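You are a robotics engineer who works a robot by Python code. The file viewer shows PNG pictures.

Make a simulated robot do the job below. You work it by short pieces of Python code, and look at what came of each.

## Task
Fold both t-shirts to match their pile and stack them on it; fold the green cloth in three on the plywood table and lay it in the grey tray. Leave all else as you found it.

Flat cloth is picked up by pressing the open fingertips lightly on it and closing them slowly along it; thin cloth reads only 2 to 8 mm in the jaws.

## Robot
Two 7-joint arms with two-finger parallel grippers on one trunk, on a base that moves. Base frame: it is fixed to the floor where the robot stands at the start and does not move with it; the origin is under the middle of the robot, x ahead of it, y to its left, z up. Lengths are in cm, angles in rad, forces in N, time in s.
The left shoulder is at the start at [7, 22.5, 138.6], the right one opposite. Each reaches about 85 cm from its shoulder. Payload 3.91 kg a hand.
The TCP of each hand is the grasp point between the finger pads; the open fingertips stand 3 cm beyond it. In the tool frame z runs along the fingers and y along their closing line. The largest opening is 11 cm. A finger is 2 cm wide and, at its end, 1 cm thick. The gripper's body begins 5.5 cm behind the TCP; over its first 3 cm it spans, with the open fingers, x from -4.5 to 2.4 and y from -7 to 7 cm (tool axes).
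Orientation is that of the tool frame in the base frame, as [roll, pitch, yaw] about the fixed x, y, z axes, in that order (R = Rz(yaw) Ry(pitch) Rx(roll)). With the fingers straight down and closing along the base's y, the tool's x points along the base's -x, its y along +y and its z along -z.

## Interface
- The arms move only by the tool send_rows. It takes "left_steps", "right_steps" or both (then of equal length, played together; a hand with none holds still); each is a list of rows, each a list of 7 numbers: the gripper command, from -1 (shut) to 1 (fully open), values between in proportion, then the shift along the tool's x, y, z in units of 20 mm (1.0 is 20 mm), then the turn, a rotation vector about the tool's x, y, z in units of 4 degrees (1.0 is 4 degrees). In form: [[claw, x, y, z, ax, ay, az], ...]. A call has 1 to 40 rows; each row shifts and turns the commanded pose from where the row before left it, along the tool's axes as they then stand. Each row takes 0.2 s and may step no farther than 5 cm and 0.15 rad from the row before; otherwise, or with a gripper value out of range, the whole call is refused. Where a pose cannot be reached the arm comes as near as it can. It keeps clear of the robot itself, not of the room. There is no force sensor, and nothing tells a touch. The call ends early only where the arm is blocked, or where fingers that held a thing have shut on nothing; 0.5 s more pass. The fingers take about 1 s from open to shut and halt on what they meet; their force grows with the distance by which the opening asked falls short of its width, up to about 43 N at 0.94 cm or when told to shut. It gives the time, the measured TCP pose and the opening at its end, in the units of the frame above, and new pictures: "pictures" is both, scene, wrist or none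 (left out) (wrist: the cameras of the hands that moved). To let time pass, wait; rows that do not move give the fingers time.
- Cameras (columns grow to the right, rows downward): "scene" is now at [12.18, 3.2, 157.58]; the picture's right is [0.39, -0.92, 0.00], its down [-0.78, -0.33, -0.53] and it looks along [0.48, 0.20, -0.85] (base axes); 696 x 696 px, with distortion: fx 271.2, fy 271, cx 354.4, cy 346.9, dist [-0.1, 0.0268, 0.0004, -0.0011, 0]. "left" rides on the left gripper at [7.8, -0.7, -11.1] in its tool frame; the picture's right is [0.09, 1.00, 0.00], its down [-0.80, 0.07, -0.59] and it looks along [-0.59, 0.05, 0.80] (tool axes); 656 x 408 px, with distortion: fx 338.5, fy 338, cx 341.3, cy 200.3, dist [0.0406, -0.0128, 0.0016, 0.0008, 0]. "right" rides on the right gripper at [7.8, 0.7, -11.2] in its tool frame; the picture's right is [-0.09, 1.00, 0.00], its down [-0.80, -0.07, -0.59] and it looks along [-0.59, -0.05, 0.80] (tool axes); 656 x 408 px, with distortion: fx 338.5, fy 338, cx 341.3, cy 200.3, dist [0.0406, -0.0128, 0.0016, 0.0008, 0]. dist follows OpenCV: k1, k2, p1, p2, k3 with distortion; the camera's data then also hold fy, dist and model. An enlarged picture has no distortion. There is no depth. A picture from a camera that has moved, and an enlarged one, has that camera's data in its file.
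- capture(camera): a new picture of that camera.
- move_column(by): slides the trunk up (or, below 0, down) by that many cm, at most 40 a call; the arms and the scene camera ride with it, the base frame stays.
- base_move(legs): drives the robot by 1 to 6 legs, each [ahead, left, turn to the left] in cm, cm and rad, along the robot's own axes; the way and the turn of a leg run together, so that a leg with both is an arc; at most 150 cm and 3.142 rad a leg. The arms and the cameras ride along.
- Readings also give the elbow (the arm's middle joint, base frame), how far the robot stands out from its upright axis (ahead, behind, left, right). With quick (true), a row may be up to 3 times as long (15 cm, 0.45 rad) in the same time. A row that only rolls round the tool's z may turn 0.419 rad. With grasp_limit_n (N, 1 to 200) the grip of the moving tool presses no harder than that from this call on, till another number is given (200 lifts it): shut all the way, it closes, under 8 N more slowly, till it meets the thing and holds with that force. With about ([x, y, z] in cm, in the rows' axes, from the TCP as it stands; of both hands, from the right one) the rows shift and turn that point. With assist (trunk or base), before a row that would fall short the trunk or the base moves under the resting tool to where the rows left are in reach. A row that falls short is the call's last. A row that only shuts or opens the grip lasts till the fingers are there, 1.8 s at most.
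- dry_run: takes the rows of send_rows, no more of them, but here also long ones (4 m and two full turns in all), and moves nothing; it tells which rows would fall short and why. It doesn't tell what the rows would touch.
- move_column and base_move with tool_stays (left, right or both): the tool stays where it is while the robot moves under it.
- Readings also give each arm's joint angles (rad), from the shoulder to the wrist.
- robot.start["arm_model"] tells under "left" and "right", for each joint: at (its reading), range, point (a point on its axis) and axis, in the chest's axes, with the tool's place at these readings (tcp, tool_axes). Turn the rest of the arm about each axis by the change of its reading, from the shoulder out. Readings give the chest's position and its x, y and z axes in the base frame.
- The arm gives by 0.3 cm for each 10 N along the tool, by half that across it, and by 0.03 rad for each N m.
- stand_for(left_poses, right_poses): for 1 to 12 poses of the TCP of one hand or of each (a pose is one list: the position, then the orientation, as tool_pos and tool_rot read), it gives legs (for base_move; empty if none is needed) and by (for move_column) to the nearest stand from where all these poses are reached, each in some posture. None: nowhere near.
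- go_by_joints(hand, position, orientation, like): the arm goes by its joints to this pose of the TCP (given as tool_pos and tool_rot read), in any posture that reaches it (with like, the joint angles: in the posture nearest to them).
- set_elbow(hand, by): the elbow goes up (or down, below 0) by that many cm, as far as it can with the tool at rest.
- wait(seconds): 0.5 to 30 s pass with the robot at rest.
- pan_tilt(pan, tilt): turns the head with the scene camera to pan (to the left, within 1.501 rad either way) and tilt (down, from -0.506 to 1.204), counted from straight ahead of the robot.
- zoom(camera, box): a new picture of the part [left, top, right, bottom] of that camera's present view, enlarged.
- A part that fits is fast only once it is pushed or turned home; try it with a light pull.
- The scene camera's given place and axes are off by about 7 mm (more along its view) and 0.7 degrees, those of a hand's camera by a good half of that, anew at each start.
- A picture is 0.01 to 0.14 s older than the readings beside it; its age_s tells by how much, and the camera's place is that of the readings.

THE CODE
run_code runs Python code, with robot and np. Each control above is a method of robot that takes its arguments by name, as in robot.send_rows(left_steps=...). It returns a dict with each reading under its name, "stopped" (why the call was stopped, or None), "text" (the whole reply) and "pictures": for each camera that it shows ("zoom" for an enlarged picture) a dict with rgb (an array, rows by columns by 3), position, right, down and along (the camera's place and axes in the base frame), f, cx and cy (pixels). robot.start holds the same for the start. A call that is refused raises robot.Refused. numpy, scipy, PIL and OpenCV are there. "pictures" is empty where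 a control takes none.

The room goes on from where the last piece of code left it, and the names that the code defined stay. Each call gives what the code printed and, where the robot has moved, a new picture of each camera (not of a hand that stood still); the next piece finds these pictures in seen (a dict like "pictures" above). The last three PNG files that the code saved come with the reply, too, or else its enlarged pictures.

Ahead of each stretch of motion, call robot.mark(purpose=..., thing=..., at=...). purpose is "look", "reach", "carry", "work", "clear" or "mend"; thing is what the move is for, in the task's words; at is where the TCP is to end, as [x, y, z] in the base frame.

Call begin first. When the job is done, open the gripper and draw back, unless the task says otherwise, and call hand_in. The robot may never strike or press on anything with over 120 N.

Request:
begin()

```text
The code runs in /workdir/runs/start0.
time_s: 0.0
left_tool_pos: [38.03, 40.91, 105.53]
left_tool_rot: [-3.14, 0.0, 3.14]
left_width: 11.0
left_joint angles: [1.991, 1.436, -2.251, 1.937, -1.304, -0.044, 2.046]
left_elbow: [12.6, 52.0, 139.8]
right_tool_pos: [37.16, 5.45, 104.05]
right_tool_rot: [-3.142, 0.0, 3.14]
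right_width: 11.0
right_joint angles: [0.147, -0.106, -0.763, 1.836, 0.059, -2.012, 0.716]
right_elbow: [12.8, -17.91, 109.5]
trunk travel left (down, up): [-88.1, 5.9]
robot x, y, heading: [-0.07, 0.02, -0.002]
stands out: [43.0, 26.0, 59.0, 28.0]
chest position: [0.39, 0.32, 138.63]
chest axes: [[1.0, 0.0, -0.0028], [0.0, 1.0, -0.0023], [0.0028, 0.0023, 1.0]]
head pan, tilt: [0.398, 1.014]
at 0 s; pictures: scene, right, left
```

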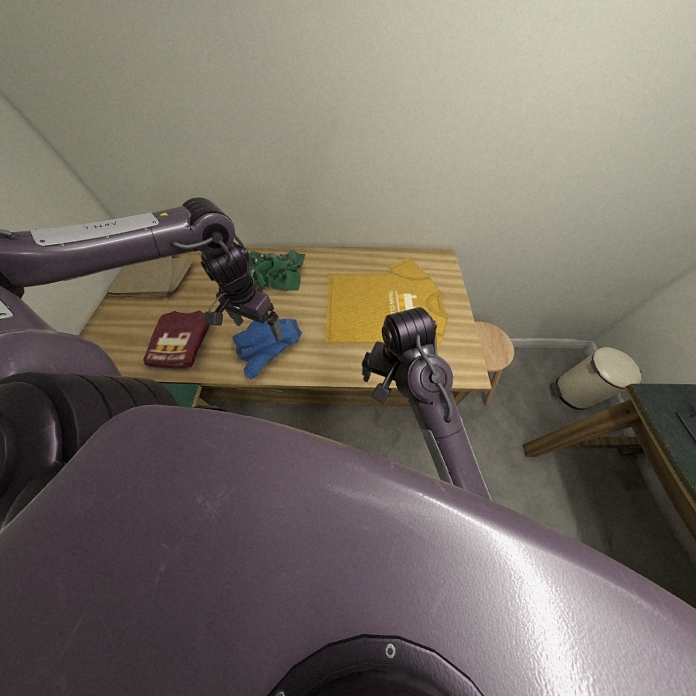

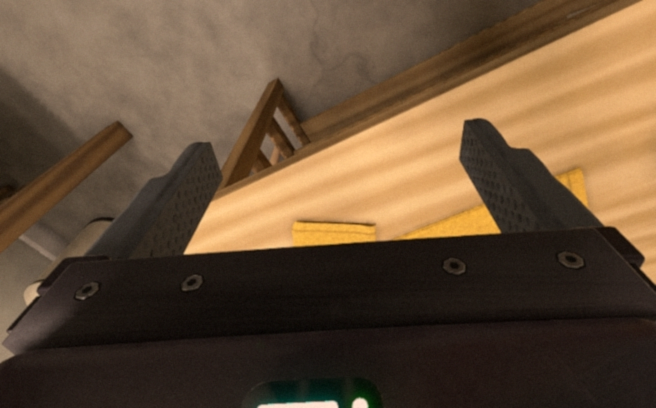

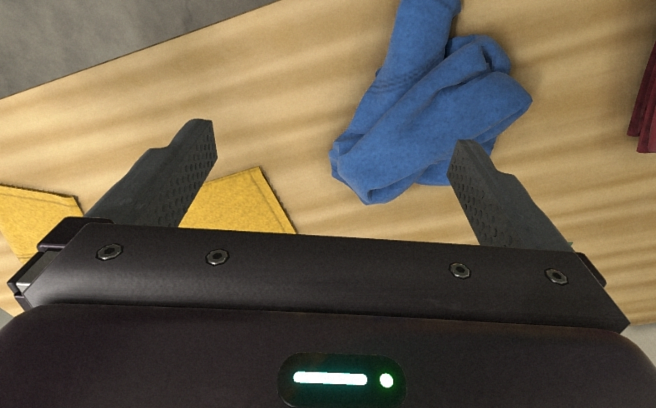

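```python
import json
print(robot.start.keys())
for k,v in robot.start.items():
    if k!='pictures': print(k, v)
for k,v in robot.start['pictures'].items():
    print(k,{a:b for a,b in v.items() if a!='rgb'})
z=robot.zoom(camera='scene',box=[70,200,310,440])
z=robot.zoom(camera='scene',box=[280,200,520,440])
print({a:b for a,b in z['pictures']['zoom'].items() if a!='rgb'})
```

```text
dict_keys(['stopped', 'text', 'time_s', 'left_tool_pos', 'left_tool_rot', 'left_width', 'left_joint angles', 'left_elbow', 'right_tool_pos', 'right_tool_rot', 'right_width', 'right_joint angles', 'right_elbow', 'trunk travel left (down, up)', 'robot x, y, heading', 'stands out', 'chest position', 'chest axes', 'head pan, tilt', 'pictures', 'arm_model'])
stopped None
text time_s: 0.0
left_tool_pos: [38.03, 40.91, 105.53]
left_tool_rot: [-3.14, 0.0, 3.14]
left_width: 11.0
left_joint angles: [1.991, 1.436, -2.251, 1.937, -1.304, -0.044, 2.046]
left_elbow: [12.6, 52.0, 139.8]
right_tool_pos: [37.16, 5.45, 104.05]
right_tool_rot: [-3.142, 0.0, 3.14]
right_width: 11.0
right_joint angles: [0.147, -0.106, -0.763, 1.836, 0.059, -2.012, 0.716]
right_elbow: [12.8, -17.91, 109.5]
trunk travel left (down, up): [-88.1, 5.9]
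robot x, y, heading: [-0.07, 0.02, -0.002]
stands out: [43.0, 26.0, 59.0, 28.0]
chest position: [0.39, 0.32, 138.63]
chest axes: [[1.0, 0.0, -0.0028], [0.0, 1.0, -0.0023], [0.0028, 0.0023, 1.0]]
head pan, tilt: [0.398, 1.014]
time_s 0.0
left_tool_pos [38.03, 40.91, 105.53]
left_tool_rot [-3.14, 0.0, 3.14]
left_width 11.0
left_joint angles [1.991, 1.436, -2.251, 1.937, -1.304, -0.044, 2.046]
left_elbow [12.6, 52.0, 139.8]
right_tool_pos [37.16, 5.45, 104.05]
right_tool_rot [-3.142, 0.0, 3.14]
right_width 11.0
right_joint angles [0.147, -0.106, -0.763, 1.836, 0.059, -2.012, 0.716]
right_elbow [12.8, -17.91, 109.5]
trunk travel left (down, up) [-88.1, 5.9]
robot x, y, heading [-0.07, 0.02, -0.002]
stands out [43.0, 26.0, 59.0, 28.0]
chest position [0.39, 0.32, 138.63]
chest axes [[1.0, 0.0, -0.0028], [0.0, 1.0, -0.0023], [0.0028, 0.0023, 1.0]]
head pan, tilt [0.398, 1.014]
arm_model {'left': {'at': [1.99212, 1.43658, -2.25095, 1.93662, -1.30446, -0.04363, 2.04483], 'range': [[-1.15192, 2.96706], [-0.40143, 2.56563], [-2.56563, 2.56563], [0.03491, 2.51327], [-1.46608, 1.46608], [-2.00713, 2.00713], [-3.00197, 3.00197]], 'point': [[6.61, 15.18, 0.07], [6.61, 22.18, 0.09], [7.7, 31.1, 0.6], [12.18, 51.7, 1.3], [37.44, 40.63, -6.18], [37.33, 40.36, -13.68], [37.36, 40.38, -19.18]], 'axis': [[0.0, -1.0, -0.0023], [-0.4116, -0.0021, 0.9114], [-0.1219, -0.9909, -0.0573], [-0.248, 0.0863, -0.9649], [-0.4575, -0.8884, 0.0381], [-0.8891, 0.4577, -0.0034], [-0.0056, -0.0033, 1.0]], 'slides': [False, False, False, False, False, False, False], 'tcp': [37.43, 40.43, -32.68], 'tool_axes': [[-1.0, 0.0014, -0.0056], [0.0013, 1.0, 0.0033], [0.0056, 0.0033, -1.0]]}, 'right': {'at': [0.14696, -0.10612, -0.76323, 1.83678, 0.06004, -2.01254, 0.71593], 'range': [[-1.15192, 2.96706], [-0.40143, 2.56563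], [-2.56563, 2.56563], [0.03491, 2.51327], [-1.46608, 1.46608], [-2.00713, 2.00713], [-3.00197, 3.00197]], 'point': [[6.61, -15.82, 0.0], [6.61, -22.82, -0.01], [7.94, -21.84, -8.86], [12.46, -18.2, -29.14], [31.35, 0.45, -18.58], [36.46, 4.88, -15.32], [36.49, 4.91, -20.82]], 'axis': [[0.0, -1.0, -0.0023], [-0.9888, 0.0003, -0.1492], [0.1483, 0.1081, -0.983], [0.695, -0.7185, 0.0259], [0.3281, 0.2849, -0.9007], [0.6554, -0.7553, -0.0002], [0.0057, 0.0052, -1.0]], 'slides': [False, False, False, False, False, False, False], 'tcp': [36.56, 4.98, -34.32], 'tool_axes': [[-1.0, 0.0012, -0.0057], [0.0012, 1.0, 0.0052], [0.0057, 0.0052, -1.0]]}}
scene {'position': array([ 12.18,   3.2 , 157.58]), 'right': array([ 0.3883, -0.9215,  0.001 ]), 'down': array([-0.7837, -0.3308, -0.5258]), 'along': array([ 0.4848,  0.2034, -0.8506]), 'f': 271.2, 'cx': 354.4, 'cy': 346.9, 'fy': 271.0, 'dist': array([-0.1   ,  0.0268,  0.0004, -0.0011,  0.    ]), 'model': 'radial', 'age_s': 0.025}
right {'position': array([ 29.32,   6.18, 115.18]), 'right': array([8.94e-02, 9.96e-01, 3.00e-04]), 'down': array([ 0.8018, -0.0722,  0.5931]), 'along': array([ 0.5908, -0.0527, -0.8051]), 'f': 338.5, 'cx': 341.3, 'cy': 200.3, 'fy': 338.0, 'dist': array([ 0.0406, -0.0128,  0.0016,  0.0008,  0.    ]), 'model': 'radial', 'age_s': 0.041}
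left {'position': array([ 30.21,  40.24, 116.71]), 'right': array([-0.0865,  0.9962, -0.0014]), 'down': array([0.8023, 0.0704, 0.5928]), 'along': array([ 0.5906,  0.0501, -0.8053]), 'f': 338.5, 'cx': 341.3, 'cy': 200.3, 'fy': 338.0, 'dist': array([ 0.0406, -0.0128,  0.0016,  0.0008,  0.    ]), 'model': 'radial', 'age_s': 0.033}
{'position': array([ 12.18,   3.2 , 157.58]), 'right': array([ 0.3883, -0.9215,  0.001 ]), 'down': array([-0.7837, -0.3308, -0.5258]), 'along': array([ 0.4848,  0.2034, -0.8506]), 'f': 741.3, 'cx': 211.4, 'cy': 428.7, 'age_s': 0.025}
at 0 s; pictures: 002_zoom.png, 003_zoom.png
```

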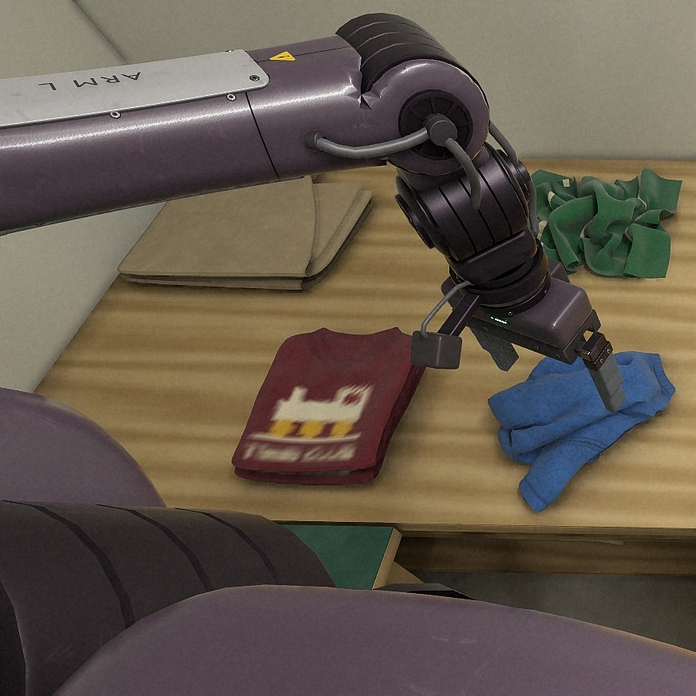

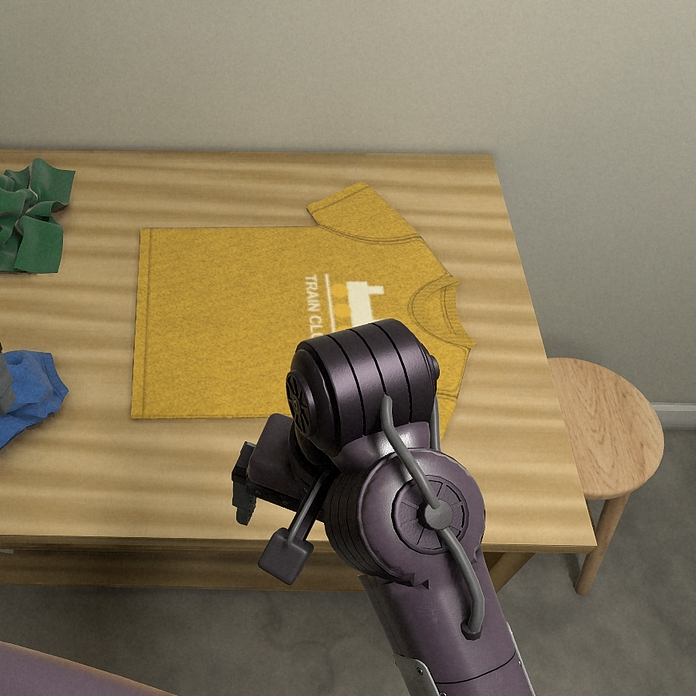

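```python
from PIL import Image
def Z(box,name,cam='scene'):
    z=robot.zoom(camera=cam,box=box)['pictures']['zoom']
    Image.fromarray(z['rgb']).save(name)
    return z
z1=Z([130,295,220,385],'a.png')
z2=Z([220,240,330,390],'b.png')
z3=Z([500,330,696,526],'c.png')
```

```text
at 0 s; pictures: a.png, b.png, c.png
```

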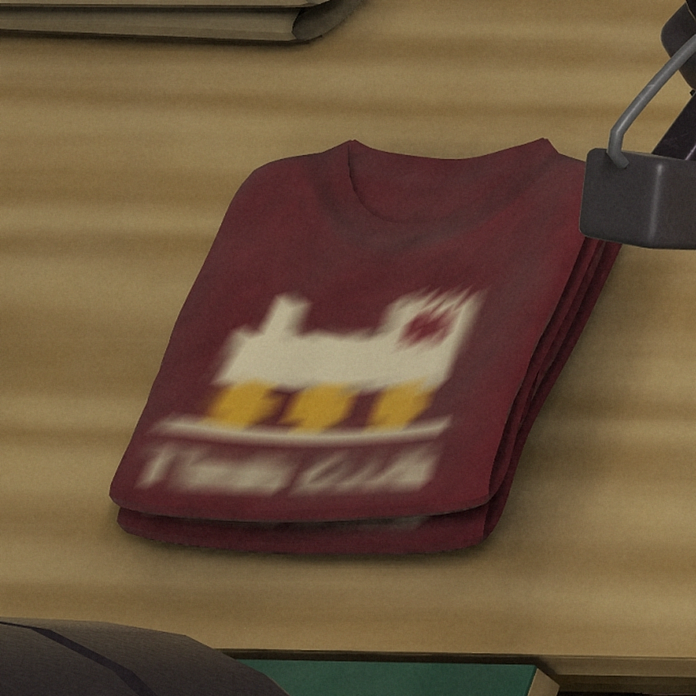

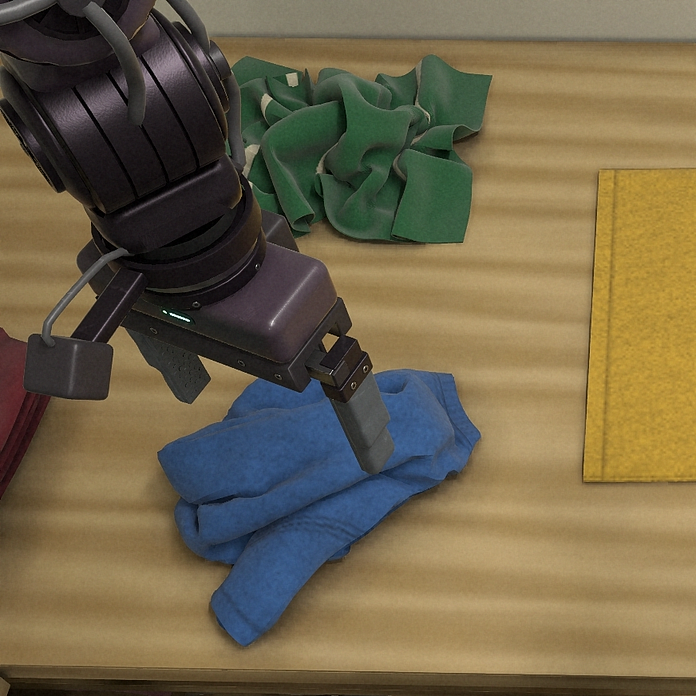

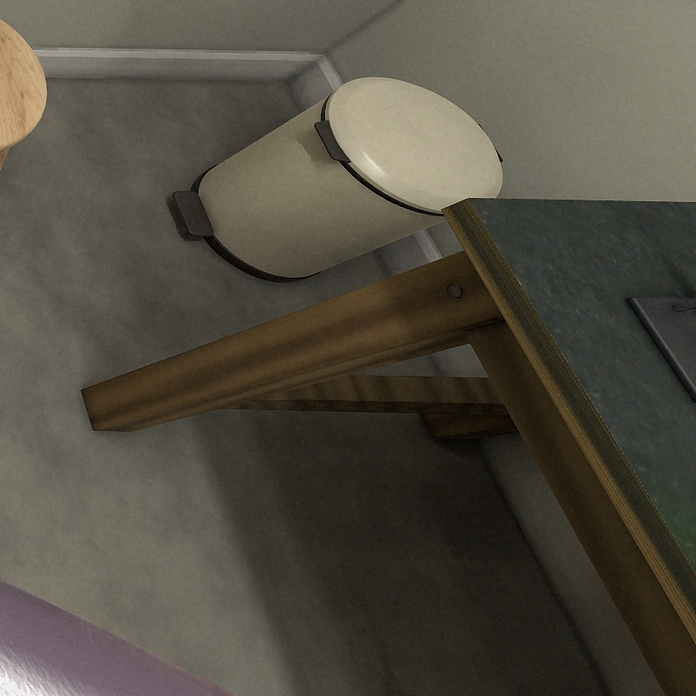

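```python
robot.mark(purpose='look',thing='grey tray',at=[37.2,5.5,104])
r=robot.pan_tilt(pan=-1.2,tilt=0.75)
print(r['text'])
S_right=r['pictures']['scene']
```

```text
time_s: 2.1
left_tool_pos: [38.04, 40.92, 105.52]
left_tool_rot: [-3.14, -0.002, 3.14]
left_width: 11.0
left_joint angles: [1.991, 1.436, -2.25, 1.934, -1.304, -0.042, 2.044]
left_elbow: [12.6, 52.0, 139.8]
right_tool_pos: [37.17, 5.47, 104.07]
right_tool_rot: [-3.142, -0.002, 3.14]
right_width: 11.0
right_joint angles: [0.148, -0.108, -0.763, 1.834, 0.059, -2.014, 0.716]
right_elbow: [12.8, -17.91, 109.5]
trunk travel left (down, up): [-88.1, 5.9]
robot x, y, heading: [-0.07, 0.02, -0.002]
stands out: [43.0, 26.0, 59.0, 28.0]
chest position: [0.39, 0.31, 138.63]
chest axes: [[1.0, 0.0, -0.0028], [0.0, 1.0, -0.0022], [0.0028, 0.0022, 1.0]]
head pan, tilt: [-1.201, 0.749]
at 2 s; pictures: scene
```

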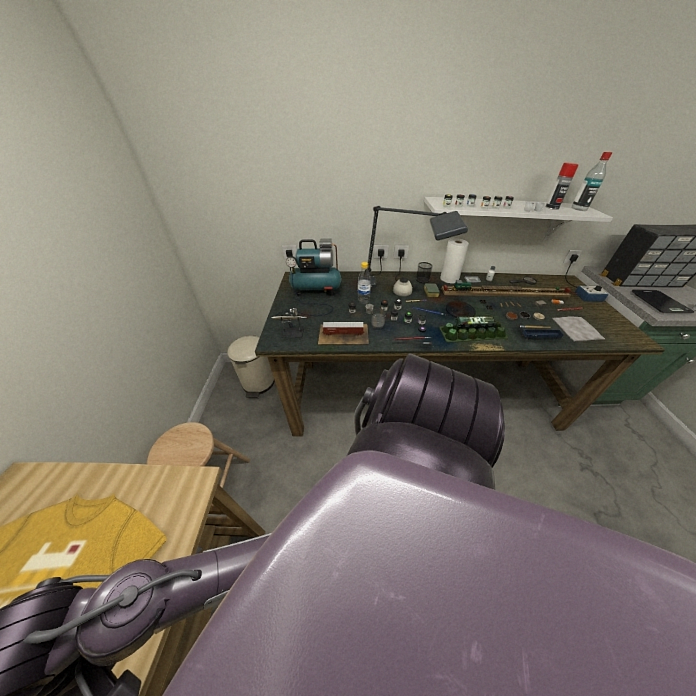

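```python
za=Z([250,220,480,380],'a.png')
zb=Z([480,200,696,416],'b.png')
r=robot.pan_tilt(pan=1.45,tilt=0.7)
S_left=r['pictures']['scene']
```

```text
at 5 s; pictures: scene, a.png, b.png
```

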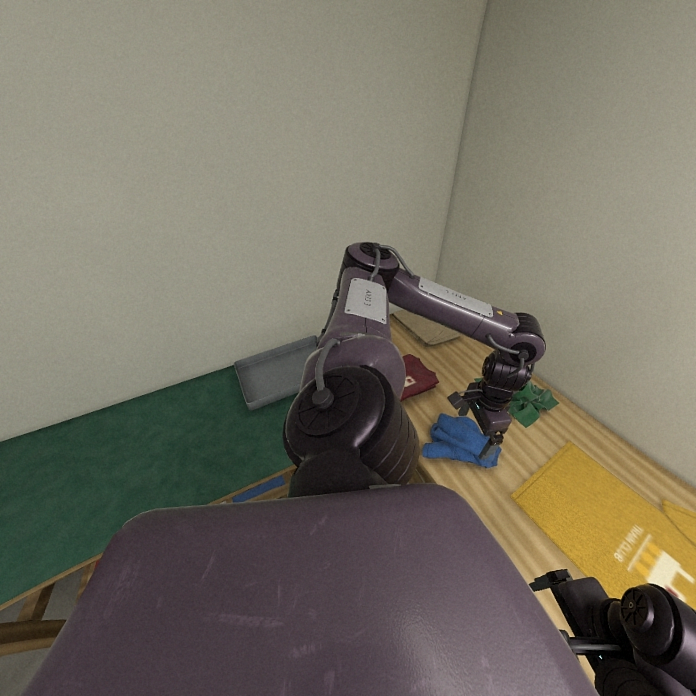

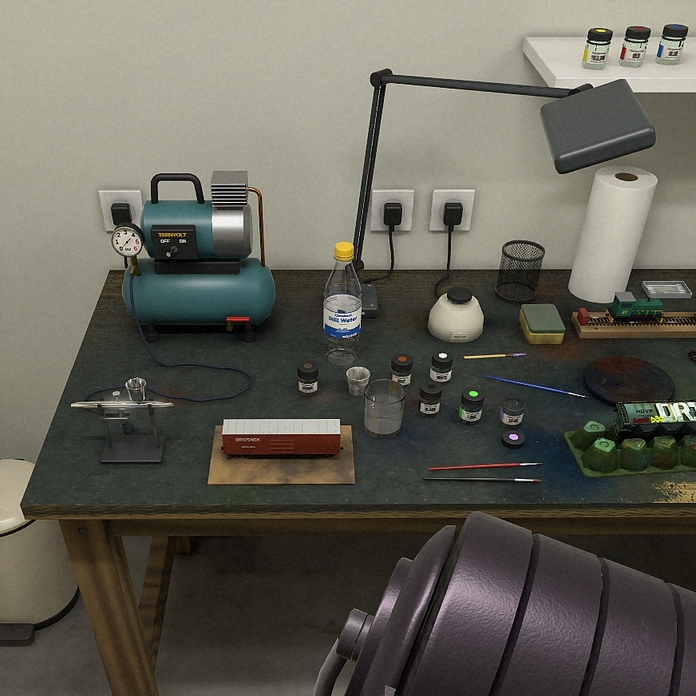

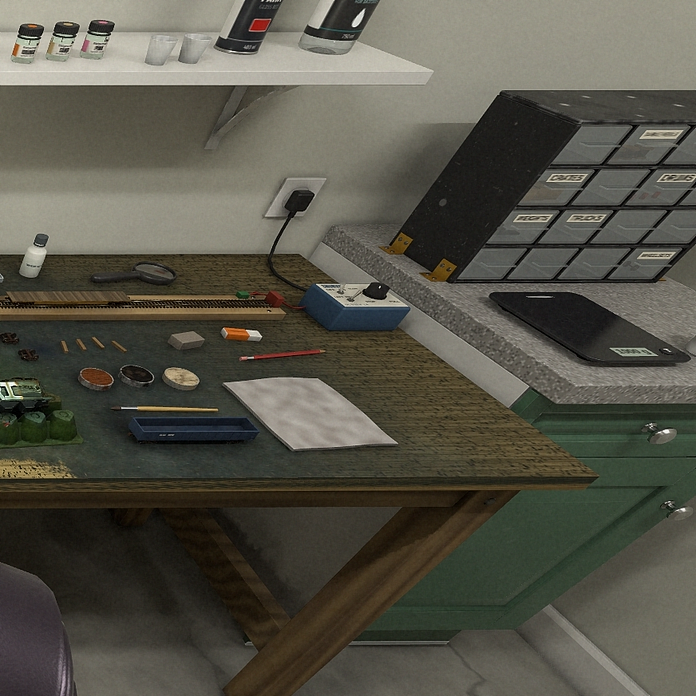

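```python
zt=Z([200,290,380,470],'a.png')
zl=Z([380,300,580,500],'b.png')
zl2=Z([0,360,330,690],'c.png')
print({a:b for a,b in S_left.items() if a!='rgb'})
```

```text
{'position': array([  6.55,   9.43, 160.18]), 'right': array([ 0.9927, -0.1206, -0.0025]), 'down': array([-0.0798, -0.641 , -0.7634]), 'along': array([ 0.0904,  0.758 , -0.6459]), 'f': 271.2, 'cx': 354.4, 'cy': 346.9, 'fy': 271.0, 'dist': array([-0.1   ,  0.0268,  0.0004, -0.0011,  0.    ]), 'model': 'radial', 'age_s': 0.02}
at 5 s; pictures: a.png, b.png, c.png
```

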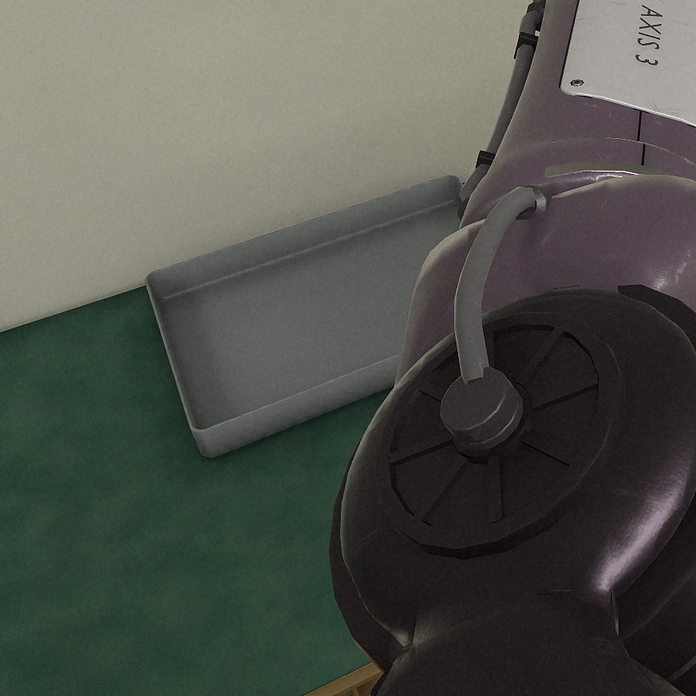

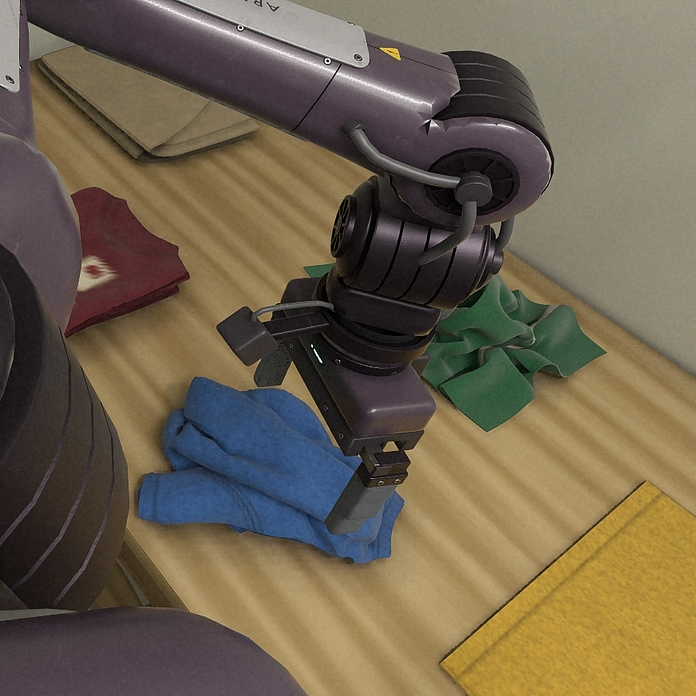

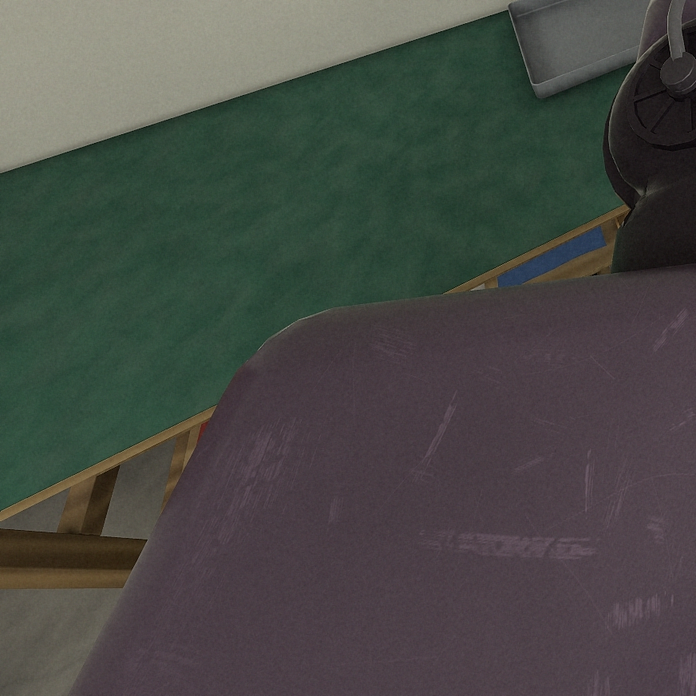

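```python
import cv2
def ray(p,u,v):
    f=p['f'];fy=p.get('fy',f)
    if p.get('dist') is not None:
        K=np.array([[f,0,p['cx']],[0,fy,p['cy']],[0,0,1.]])
        xy=cv2.undistortPointsIter(np.array([[[u,v]]],float),K,np.array(p['dist'],float),None,None,(3,100,1e-10))[0,0]
    else:
        xy=np.array([(u-p['cx'])/f,(v-p['cy'])/fy])
    d=xy[0]*np.array(p['right'])+xy[1]*np.array(p['down'])+np.array(p['along'])
    return np.array(p['position'],float),d/np.linalg.norm(d)
def onz(p,u,v,z):
    o,d=ray(p,u,v); return o+d*(z-o[2])/d[2]
def tri(obs):
    A=np.zeros((3,3));b=np.zeros(3);R=[]
    for p,u,v in obs:
        o,d=ray(p,u,v);M=np.eye(3)-np.outer(d,d);A+=M;b+=M@o;R.append((o,M))
    x=np.linalg.solve(A,b)
    return x,[round(float(np.linalg.norm(M@(x-o))),2) for o,M in R]
def proj(p,X):
    X=np.atleast_2d(np.array(X,float))-np.array(p['position'])
    x=X@np.array(p['right']);y=X@np.array(p['down']);z=X@np.array(p['along'])
    a=x/z;b=y/z
    if p.get('dist') is not None:
        k1,k2,p1,p2,k3=p['dist'];r2=a*a+b*b;k=1+k1*r2+k2*r2**2+k3*r2**3
        a,b=a*k+2*p1*a*b+p2*(r2+2*a*a),b*k+p1*(r2+2*b*b)+2*p2*a*b
    return np.stack([p['f']*a+p['cx'],p.get('fy',p['f'])*b+p['cy']],-1)
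P0=robot.start['pictures']
zy=z['pictures']['zoom']
np.set_printoptions(precision=2,suppress=True)
print(tri([(zy,132,417),(P0['left'],261,166)]))
print(tri([(zy,132,417),(P0['right'],582,167)]))
print(tri([(P0['left'],261,166),(P0['right'],582,167)]))
print(tri([(zy,132,417),(P0['left'],261,166),(P0['right'],582,167),(zl,441,663)]))
print(tri([(zy,141,228),(zl,648,481)]))
zL=Z([130,100,330,260],'a.png','left')
zR=Z([480,100,656,260],'b.png','right')
```

```text
(array([54.13, 31.78, 78.78]), [0.59, 0.59])
(array([51.83, 30.63, 82.72]), [0.77, 0.77])
(array([52.32, 32.19, 80.64]), [0.02, 0.02])
(array([53.18, 31.93, 80.47]), [0.92, 0.68, 0.81, 0.67])
(array([88.29, 47.06, 76.12]), [0.15, 0.15])
at 5 s; pictures: a.png, b.png
```

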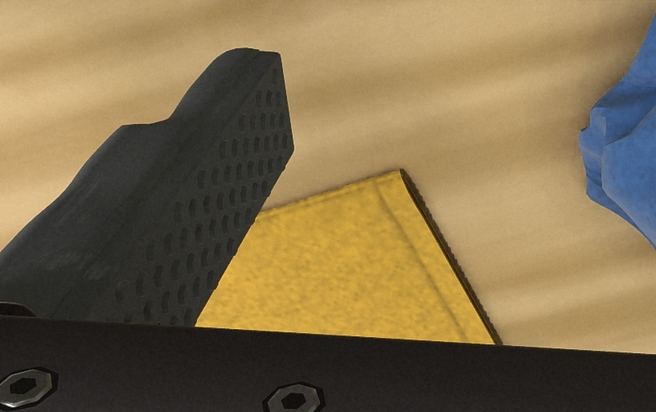

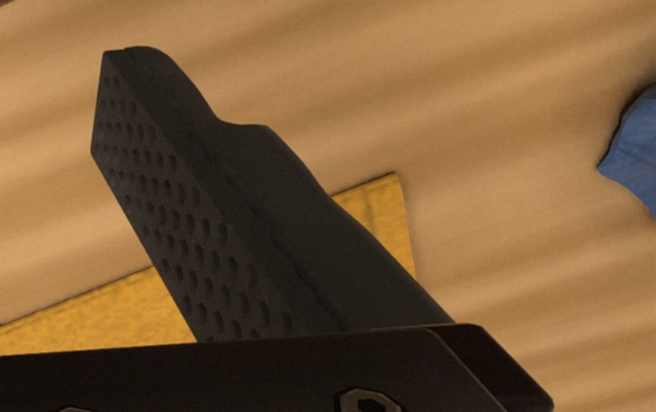

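```python
print(tri([(zL,401,169),(zR,396,172)]))
print(tri([(zL,401,169),(zR,396,172),(zy,132,417)]))
H=80.0
S0=P0['scene']
for n,p,u,v in [('tab NR',zy,596,545),('tab FR',zy,494,155),('tab far',zy,0,150),('tab near',zy,0,537),('Y nl',zy,132,417),('Y fl',zy,141,228),
  ('Y far armpit',zy,318,225),('Y far cuff lo',zy,306,207),('Y far cuff hi',zy,362,182),('Y far neck',zy,461,282),('Y near neck',zy,474,343),('tab NL',S0,88,385),('pile NL',z1,112,500),('pile NR',z1,490,500),('pile FL',z1,255,167),('pile neckL',z1,353,140),('pile neckR',z1,545,138)]:
    print(n,onz(p,u,v,H if not n.startswith('pile') else H+3))
for n,u,v in [('wall-left rim',148,277),('front-left rim',195,431),('wall right',458,178)]:
    print(n,[onz(zt,u,v,h) for h in (70,80,90)])
print(onz(zl2,0,512,80),onz(zl2,625,207,80))
```

```text
(array([52.28, 31.99, 80.61]), [0.0, 0.0])
(array([52.93, 31.77, 80.39]), [0.46, 0.63, 1.03])
tab NR [ 59.04 -23.97  80.  ]
tab FR [121.23   0.15  80.  ]
tab far [91.6  73.34 80.  ]
tab near [33.89 38.14 80.  ]
Y nl [54.14 31.5  80.  ]
Y fl [84.48 44.87 80.  ]
Y far armpit [95.26 20.98 80.  ]
Y far cuff lo [98.21 23.87 80.  ]
Y far cuff hi [106.88  17.7   80.  ]
Y far neck [92.3  -1.11 80.  ]
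Y near neck [82.24 -5.13 80.  ]
tab NL [ 8.26 97.55 80.  ]
pile NL [22.64 83.04 83.  ]
pile NR [29.34 67.17 83.  ]
pile FL [40.07 91.52 83.  ]
pile neckL [43.4 88.2 83. ]
pile neckR [47.36 79.17 83.  ]
wall-left rim [array([-40.62, 110.69,  70.  ]), array([-35.39,  99.47,  80.  ]), array([-30.16,  88.24,  90.  ])]
front-left rim [array([-29.93,  84.32,  70.  ]), array([-25.88,  76.02,  80.  ]), array([-21.84,  67.71,  90.  ])]
wall right [array([ -0.16, 126.8 ,  70.  ]), array([  0.58, 113.78,  80.  ]), array([  1.32, 100.77,  90.  ])]
[-72.56  24.28  80.  ] [-7.22 49.84 80.  ]
at 5 s; pictures: none, as the robot has not moved
```

```python
TH=0.396
RT=np.array([[np.cos(TH),-np.sin(TH),0],[np.sin(TH),np.cos(TH),0],[0,0,1]])
def toT(p): return np.array(p,float)@RT
def toB(p): return np.array(p,float)@RT.T
robot.mark(purpose='look',thing='t-shirts',at=[37.2,5.5,104])
r=robot.pan_tilt(pan=0.2,tilt=1.0)
S1=r['pictures']['scene']
a=Z([225,150,335,230],'a.png','left')
b=Z([180,40,420,220],'b.png','right')
c=Z([310,0,560,220],'c.png','left')
```

```text
at 7 s; pictures: scene, a.png, b.png, c.png
```

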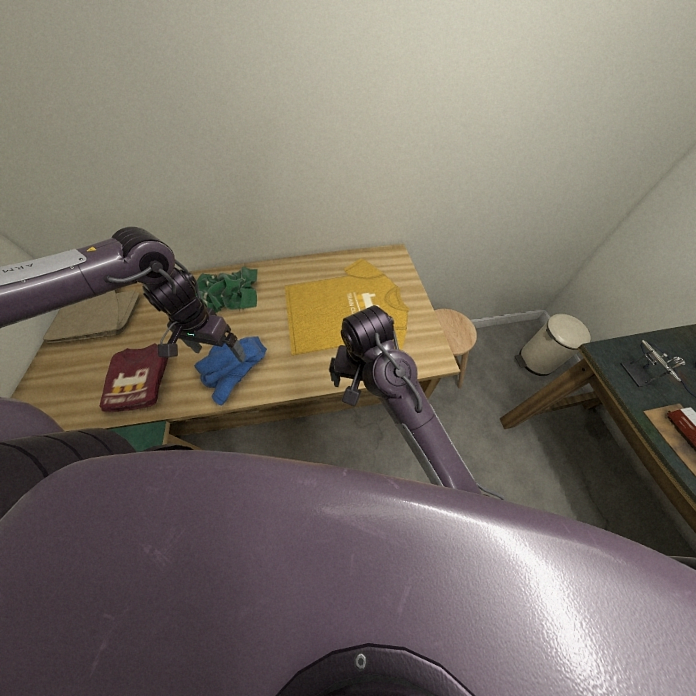

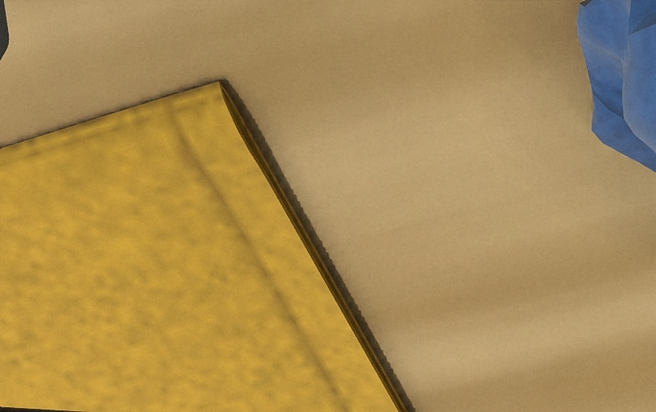

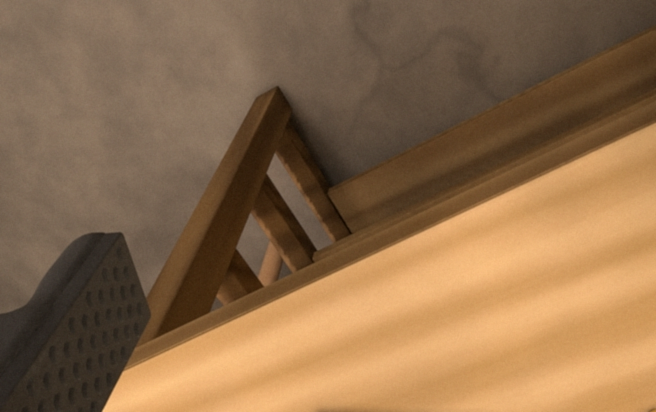

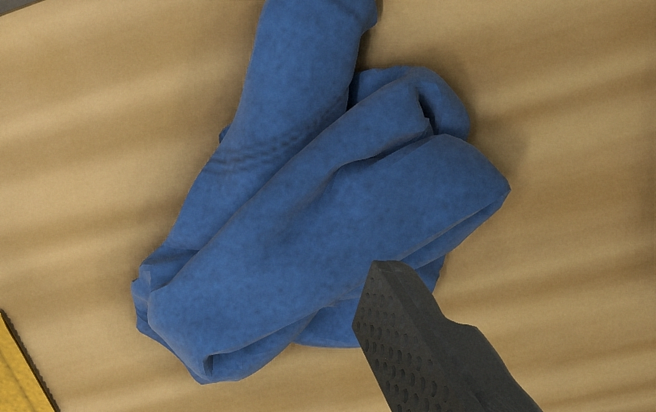

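```python
from scipy.spatial.transform import Rotation as Rot, Slerp
from scipy.optimize import least_squares
print('foot',toT(onz(b,277,87,0)), [toT(onz(b,328,188,h)) for h in (10,20,30)],[toT(onz(b,313,255,h)) for h in (30,40,50)])
print([toT(onz(zy,300,590,h)) for h in (10,20,30)])
AM=robot.start['arm_model']
def fk(hand,q):
    m=AM[hand];R=np.eye(3);t=np.zeros(3);pts=[]
    for i in range(7):
        p=np.array(m['point'][i]);a=np.array(m['axis'][i]);a=a/np.linalg.norm(a)
        pts.append(R@p+t)
        Ri=Rot.from_rotvec(a*(q[i]-m['at'][i])).as_matrix()
        t=R@(p-Ri@p)+t;R=R@Ri
    return R@np.array(m['tcp'])+t,R@np.array(m['tool_axes']).T,np.array(pts)
def ik(hand,pos,R,q0=None,n=1,seed=0):
    m=AM[hand];lo,hi=np.array(m['range']).T;rng=np.random.default_rng(seed);out=[]
    for k in range(n):
        q=np.array(q0 if (k==0 and q0 is not None) else rng.uniform(lo,hi));q=np.clip(q,lo+.021,hi-.021)
        qs=q.copy()
        def f(q):
            p,Rq,_=fk(hand,q)
            return np.r_[p-pos,20*Rot.from_matrix(Rq@R.T).as_rotvec(),0.02*(q-qs)]
        s=least_squares(f,q,bounds=(lo+.02,hi-.02),max_nfev=60)
        out.append((np.linalg.norm(s.fun[:6]),s.x))
    out.sort(key=lambda x:x[0]);return out
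def Rdown(yaw=0,tilt=0,tdir=0):
    # fingers down, closing along y turned by yaw; then fingers leaned by tilt toward the direction tdir (deg)
    R=Rot.from_euler('z',yaw,degrees=True).as_matrix()@np.diag([-1.,1,-1])
    d=np.array([np.cos(np.radians(tdir)),np.sin(np.radians(tdir)),0])
    return Rot.from_rotvec(np.cross([0,0,-1],d)*np.radians(tilt)).as_matrix()@R
def pose6(pT,RTl): return list(map(float,toB(pT)))+list(map(float,Rot.from_matrix(RT@RTl).as_euler('xyz')))
for u in (75,85,95,105):
    s=robot.stand_for(left_poses=[pose6([u,6,83],Rdown(0))],right_poses=[pose6([u,-33,83],Rdown(0))])
    print(u,s.get('text'))
```

```text
foot [ 49.92 -40.28   0.  ] [array([ 63.44, -38.83,  10.  ]), array([ 60.21, -35.67,  20.  ]), array([ 56.98, -32.51,  30.  ])] [array([ 63.58, -38.78,  30.  ]), array([ 59.58, -34.89,  40.  ]), array([ 55.57, -30.99,  50.  ])]
[array([ 64.62, -20.02,  10.  ]), array([ 61.09, -18.78,  20.  ]), array([ 57.56, -17.55,  30.  ])]
75 legs: [[30.0, 15.0, 0.0]]
by: -10.0
85 legs: [[30.0, 15.0, 0.0], [0.0, 0.0, 0.262]]
by: -20.0
95 legs: [[37.5, 0.0, 0.0], [0.0, 0.0, 0.524]]
by: -30.0
105 legs: None
by: None
at 7 s; pictures: scene
```

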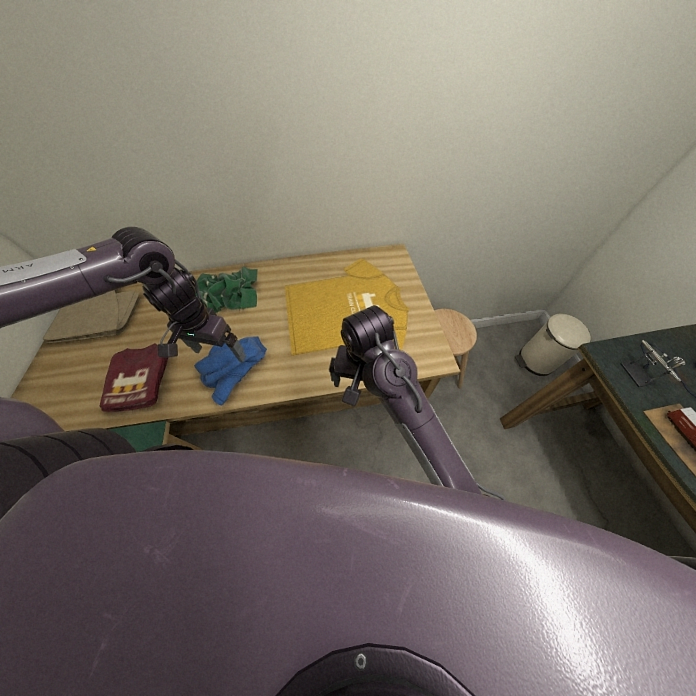

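```python
for cz in (138.6,128,118,110):
    for tilt in (0,20,35):
        res=[]
        for yaw in (0,90,-90):
            best=None
            for x in np.arange(80,40,-2.):
                o=ik('left',np.array([x,20,83-cz]),Rdown(yaw,tilt,0),n=3)
                if o[0][0]<0.1: best=x;break
            res.append(best)
        print(cz,tilt,res)
for u in (80,90,100,105):
  for v in (-10,):
    s=robot.stand_for(left_poses=[pose6([u,v+20,83],Rdown(0))],right_poses=[pose6([u,v-20,83],Rdown(0))])
    print(u,s.get('text'))
```

```text
138.6 0 [np.float64(58.0), np.float64(58.0), np.float64(60.0)]
138.6 20 [np.float64(66.0), np.float64(66.0), np.float64(66.0)]
138.6 35 [np.float64(70.0), np.float64(70.0), np.float64(70.0)]
128 0 [np.float64(64.0), np.float64(64.0), np.float64(66.0)]
128 20 [np.float64(72.0), np.float64(72.0), np.float64(72.0)]
128 35 [np.float64(76.0), np.float64(76.0), np.float64(76.0)]
118 0 [np.float64(66.0), np.float64(66.0), np.float64(70.0)]
118 20 [np.float64(74.0), np.float64(74.0), np.float64(76.0)]
118 35 [np.float64(80.0), np.float64(80.0), np.float64(80.0)]
110 0 [np.float64(66.0), np.float64(66.0), np.float64(72.0)]
110 20 [np.float64(76.0), np.float64(76.0), np.float64(78.0)]
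110 35 [np.float64(80.0), np.float64(80.0), np.float64(80.0)]
80 legs: [[30.0, 15.0, 0.0]]
by: -20.0
90 legs: [[30.0, 22.5, 0.0], [0.0, 0.0, 0.262]]
by: -30.0
100 legs: [[37.5, 0.0, 0.0], [0.0, 0.0, 0.262]]
by: -30.0
105 legs: None
by: None
at 7 s; pictures: scene
```

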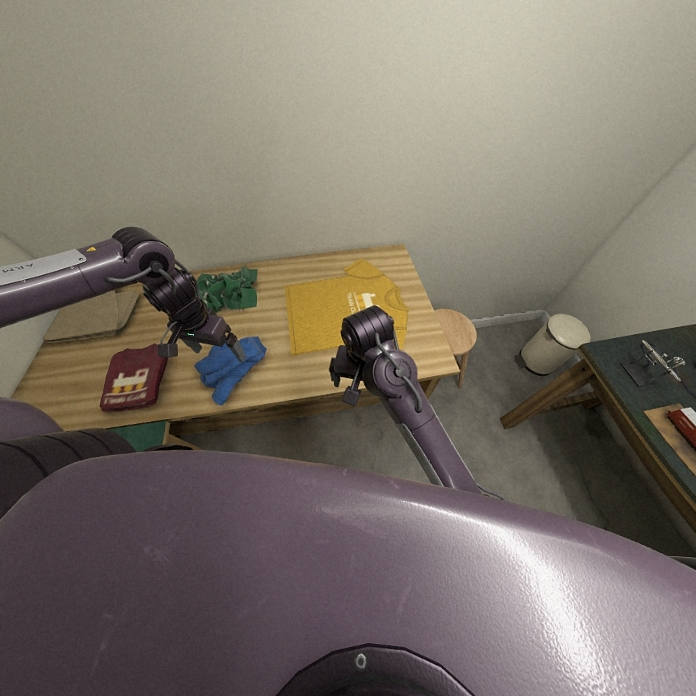

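```python
def Rof(rpy): return Rot.from_euler('xyz',rpy).as_matrix()
st=robot.start
def rows_to(p0,R0,p1,R1,g=1.0,step=2.0,ang=0.12):
    n=int(max(1,np.ceil(np.linalg.norm(p1-p0)/step),np.ceil(Rot.from_matrix(R0.T@R1).magnitude()/ang)))
    sl=Slerp([0,1],Rot.from_matrix([R0,R1]));rows=[];p=p0;R=R0
    for i in range(1,n+1):
        pn=p0+(p1-p0)*i/n;Rn=sl(i/n).as_matrix()
        rows.append([g]+list(R.T@(pn-p)/2)+list(Rot.from_matrix(R.T@Rn).as_rotvec()/np.radians(4)));p,R=pn,Rn
    return [[float(x) for x in r] for r in rows]
p0=np.array(st['right_tool_pos']);R0=Rof(st['right_tool_rot'])
rows=rows_to(p0,R0,np.array([5,0,104.]),R0,step=1.0)
print(robot.dry_run(right_steps=rows)['text'])
for x in (-90,-110,-130):
    s=robot.stand_for(right_poses=[[x,-30,83,np.pi,0,0]]);print(x,s['text'])
for x in (110,120,130):
    s=robot.stand_for(right_poses=[[0,-x,100,np.pi,0,np.pi/2]]);print(x,s['text'])
```

```text
right hand would fall short: row 2, 4, 7, 18, 19, 20, 21, 22, 23, 24, 25, 26, 27, 28, 29, 30, 31, 32, 33 (row 2: joint 6 at its end (1 is at the shoulder); short by 1.0 cm and 0.0 rad; no clear posture reaches the last pose from here; it does with the base -20.0 cm ahead and 0.0 to the left and the trunk moved by -15.0; with assist the robot looks for a place from which the rows are in reach)
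-90 legs: [[-52.5, 0.0, 0.0]]
by: -10.0
-110 legs: [[-67.5, 0.0, 0.0]]
by: -20.0
-130 legs: [[-90.0, -7.5, 0.0]]
by: -20.0
110 legs: [[0.0, -37.5, 0.0]]
by: -10.0
120 legs: [[0.0, -52.5, 0.0]]
by: 0.0
130 legs: [[0.0, -60.0, 0.0]]
by: 0.0
at 7 s; pictures: scene
```

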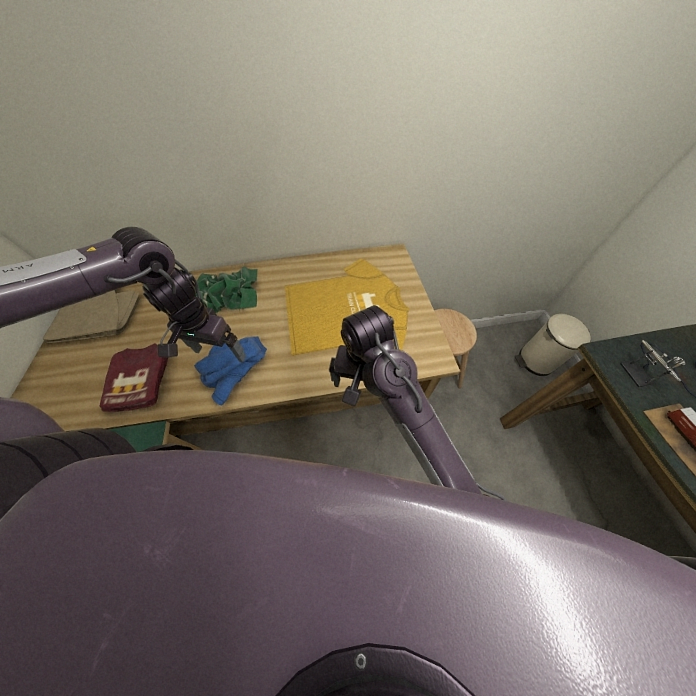

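```python
ST=dict(r)
def upd(r):
    global ST
    for k,v in r.items():
        if k not in('pictures',): ST[k]=v
    return r
def leg_to(uT,vT,hT):
    x,y,h=ST['robot x, y, heading'];tgt=toB([uT,vT,0])[:2];d=tgt-np.array([x,y])
    dl=np.array([[np.cos(h),np.sin(h)],[-np.sin(h),np.cos(h)]])@d;t=TH+hT-h
    if abs(t)>1e-4:
        V=np.array([[np.sin(t),-(1-np.cos(t))],[1-np.cos(t),np.sin(t)]])/t;dl=np.linalg.solve(V,dl)
    return [float(dl[0]),float(dl[1]),float(t)]
def show():
    x,y,h=ST['robot x, y, heading']
    print('t',ST['time_s'],'robotT',toT([x,y,0])[:2],'hd',round(h-TH,3),'chest z',ST['chest position'][2],'out',ST['stands out'],'stopped',ST.get('stopped'))
    for hd in('left','right'):
        R=RT.T@Rof(ST[hd+'_tool_rot']);p=toT(ST[hd+'_tool_pos'])
        print(' ',hd,'tcp',p,'tip',p+3*R[:,2],'z',R[:,2],'y',R[:,1],'w',ST[hd+'_width'],'q',np.array(ST[hd+'_joint angles']),'elb',toT(ST[hd+'_elbow']))
robot.mark(purpose='reach',thing='yellow t-shirt',at=[float(x) for x in toB([60,-4,104])])
L=leg_to(23,-9,0);print(L)
r=upd(robot.base_move(legs=[L]));show()
r=upd(robot.pan_tilt(pan=0.0,tilt=1.15));S2=r['pictures']['scene']
```

```text
[24.551748482090904, -4.337417203925446, 0.398]
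t 8.9 robotT [23.26 -8.99] hd 0.001 chest z 138.63 out [43.0, 26.0, 59.0, 28.0] stopped None
  left tcp [ 60.89  31.98 105.61] tip [ 60.89  31.97 102.61] z [ 0. -0. -1.] y [-0.  1. -0.] w 11.0 q [ 1.99  1.44 -2.25  1.94 -1.31 -0.04  2.04] elb [ 35.54  43.02 139.7 ]
  right tcp [ 60.04  -3.48 104.12] tip [ 60.04  -3.48 101.12] z [-0.  0. -1.] y [-0.  1.  0.] w 11.0 q [ 0.15 -0.11 -0.76  1.84  0.06 -2.01  0.72] elb [ 35.89 -26.93 109.5 ]
at 10 s; pictures: scene, right, left
```

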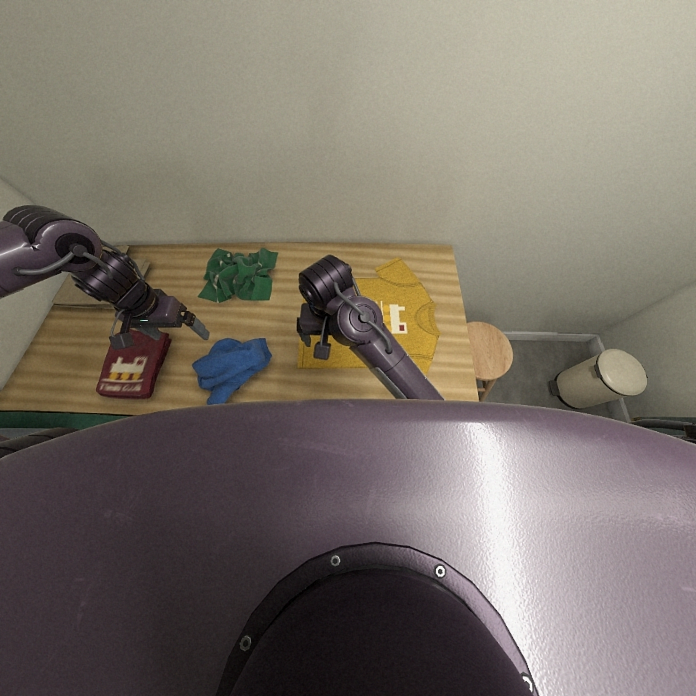

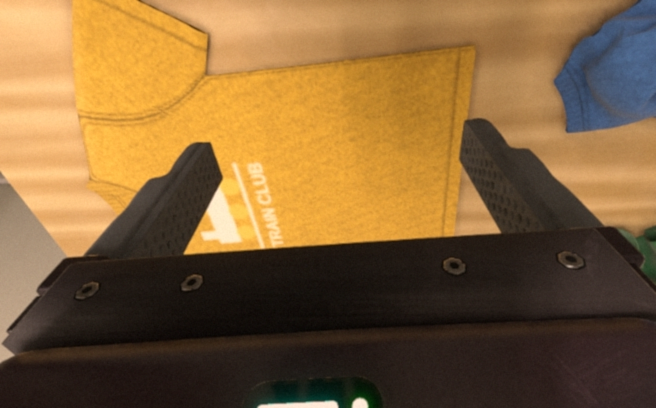

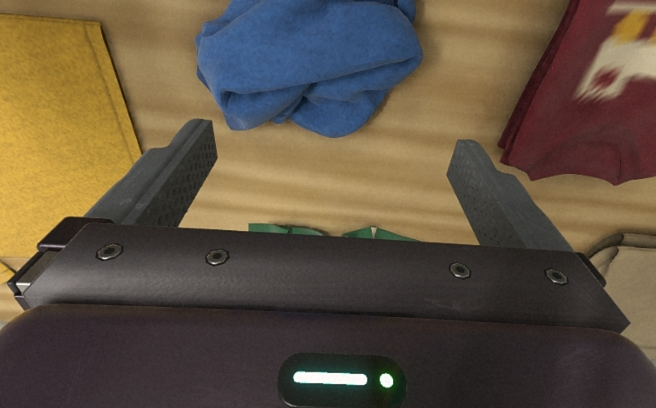

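```python
W2=dict(seen)
zb2=Z([180,320,280,420],'a.png')
zp2=Z([85,315,185,415],'b.png')
zy2=Z([290,245,450,405],'c.png')
wl=robot.zoom(camera='left',box=[480,0,656,200])['pictures']['zoom']
Image.fromarray(wl['rgb']).save('d.png')
```

```text
at 10 s; pictures: b.png, c.png, d.png
```

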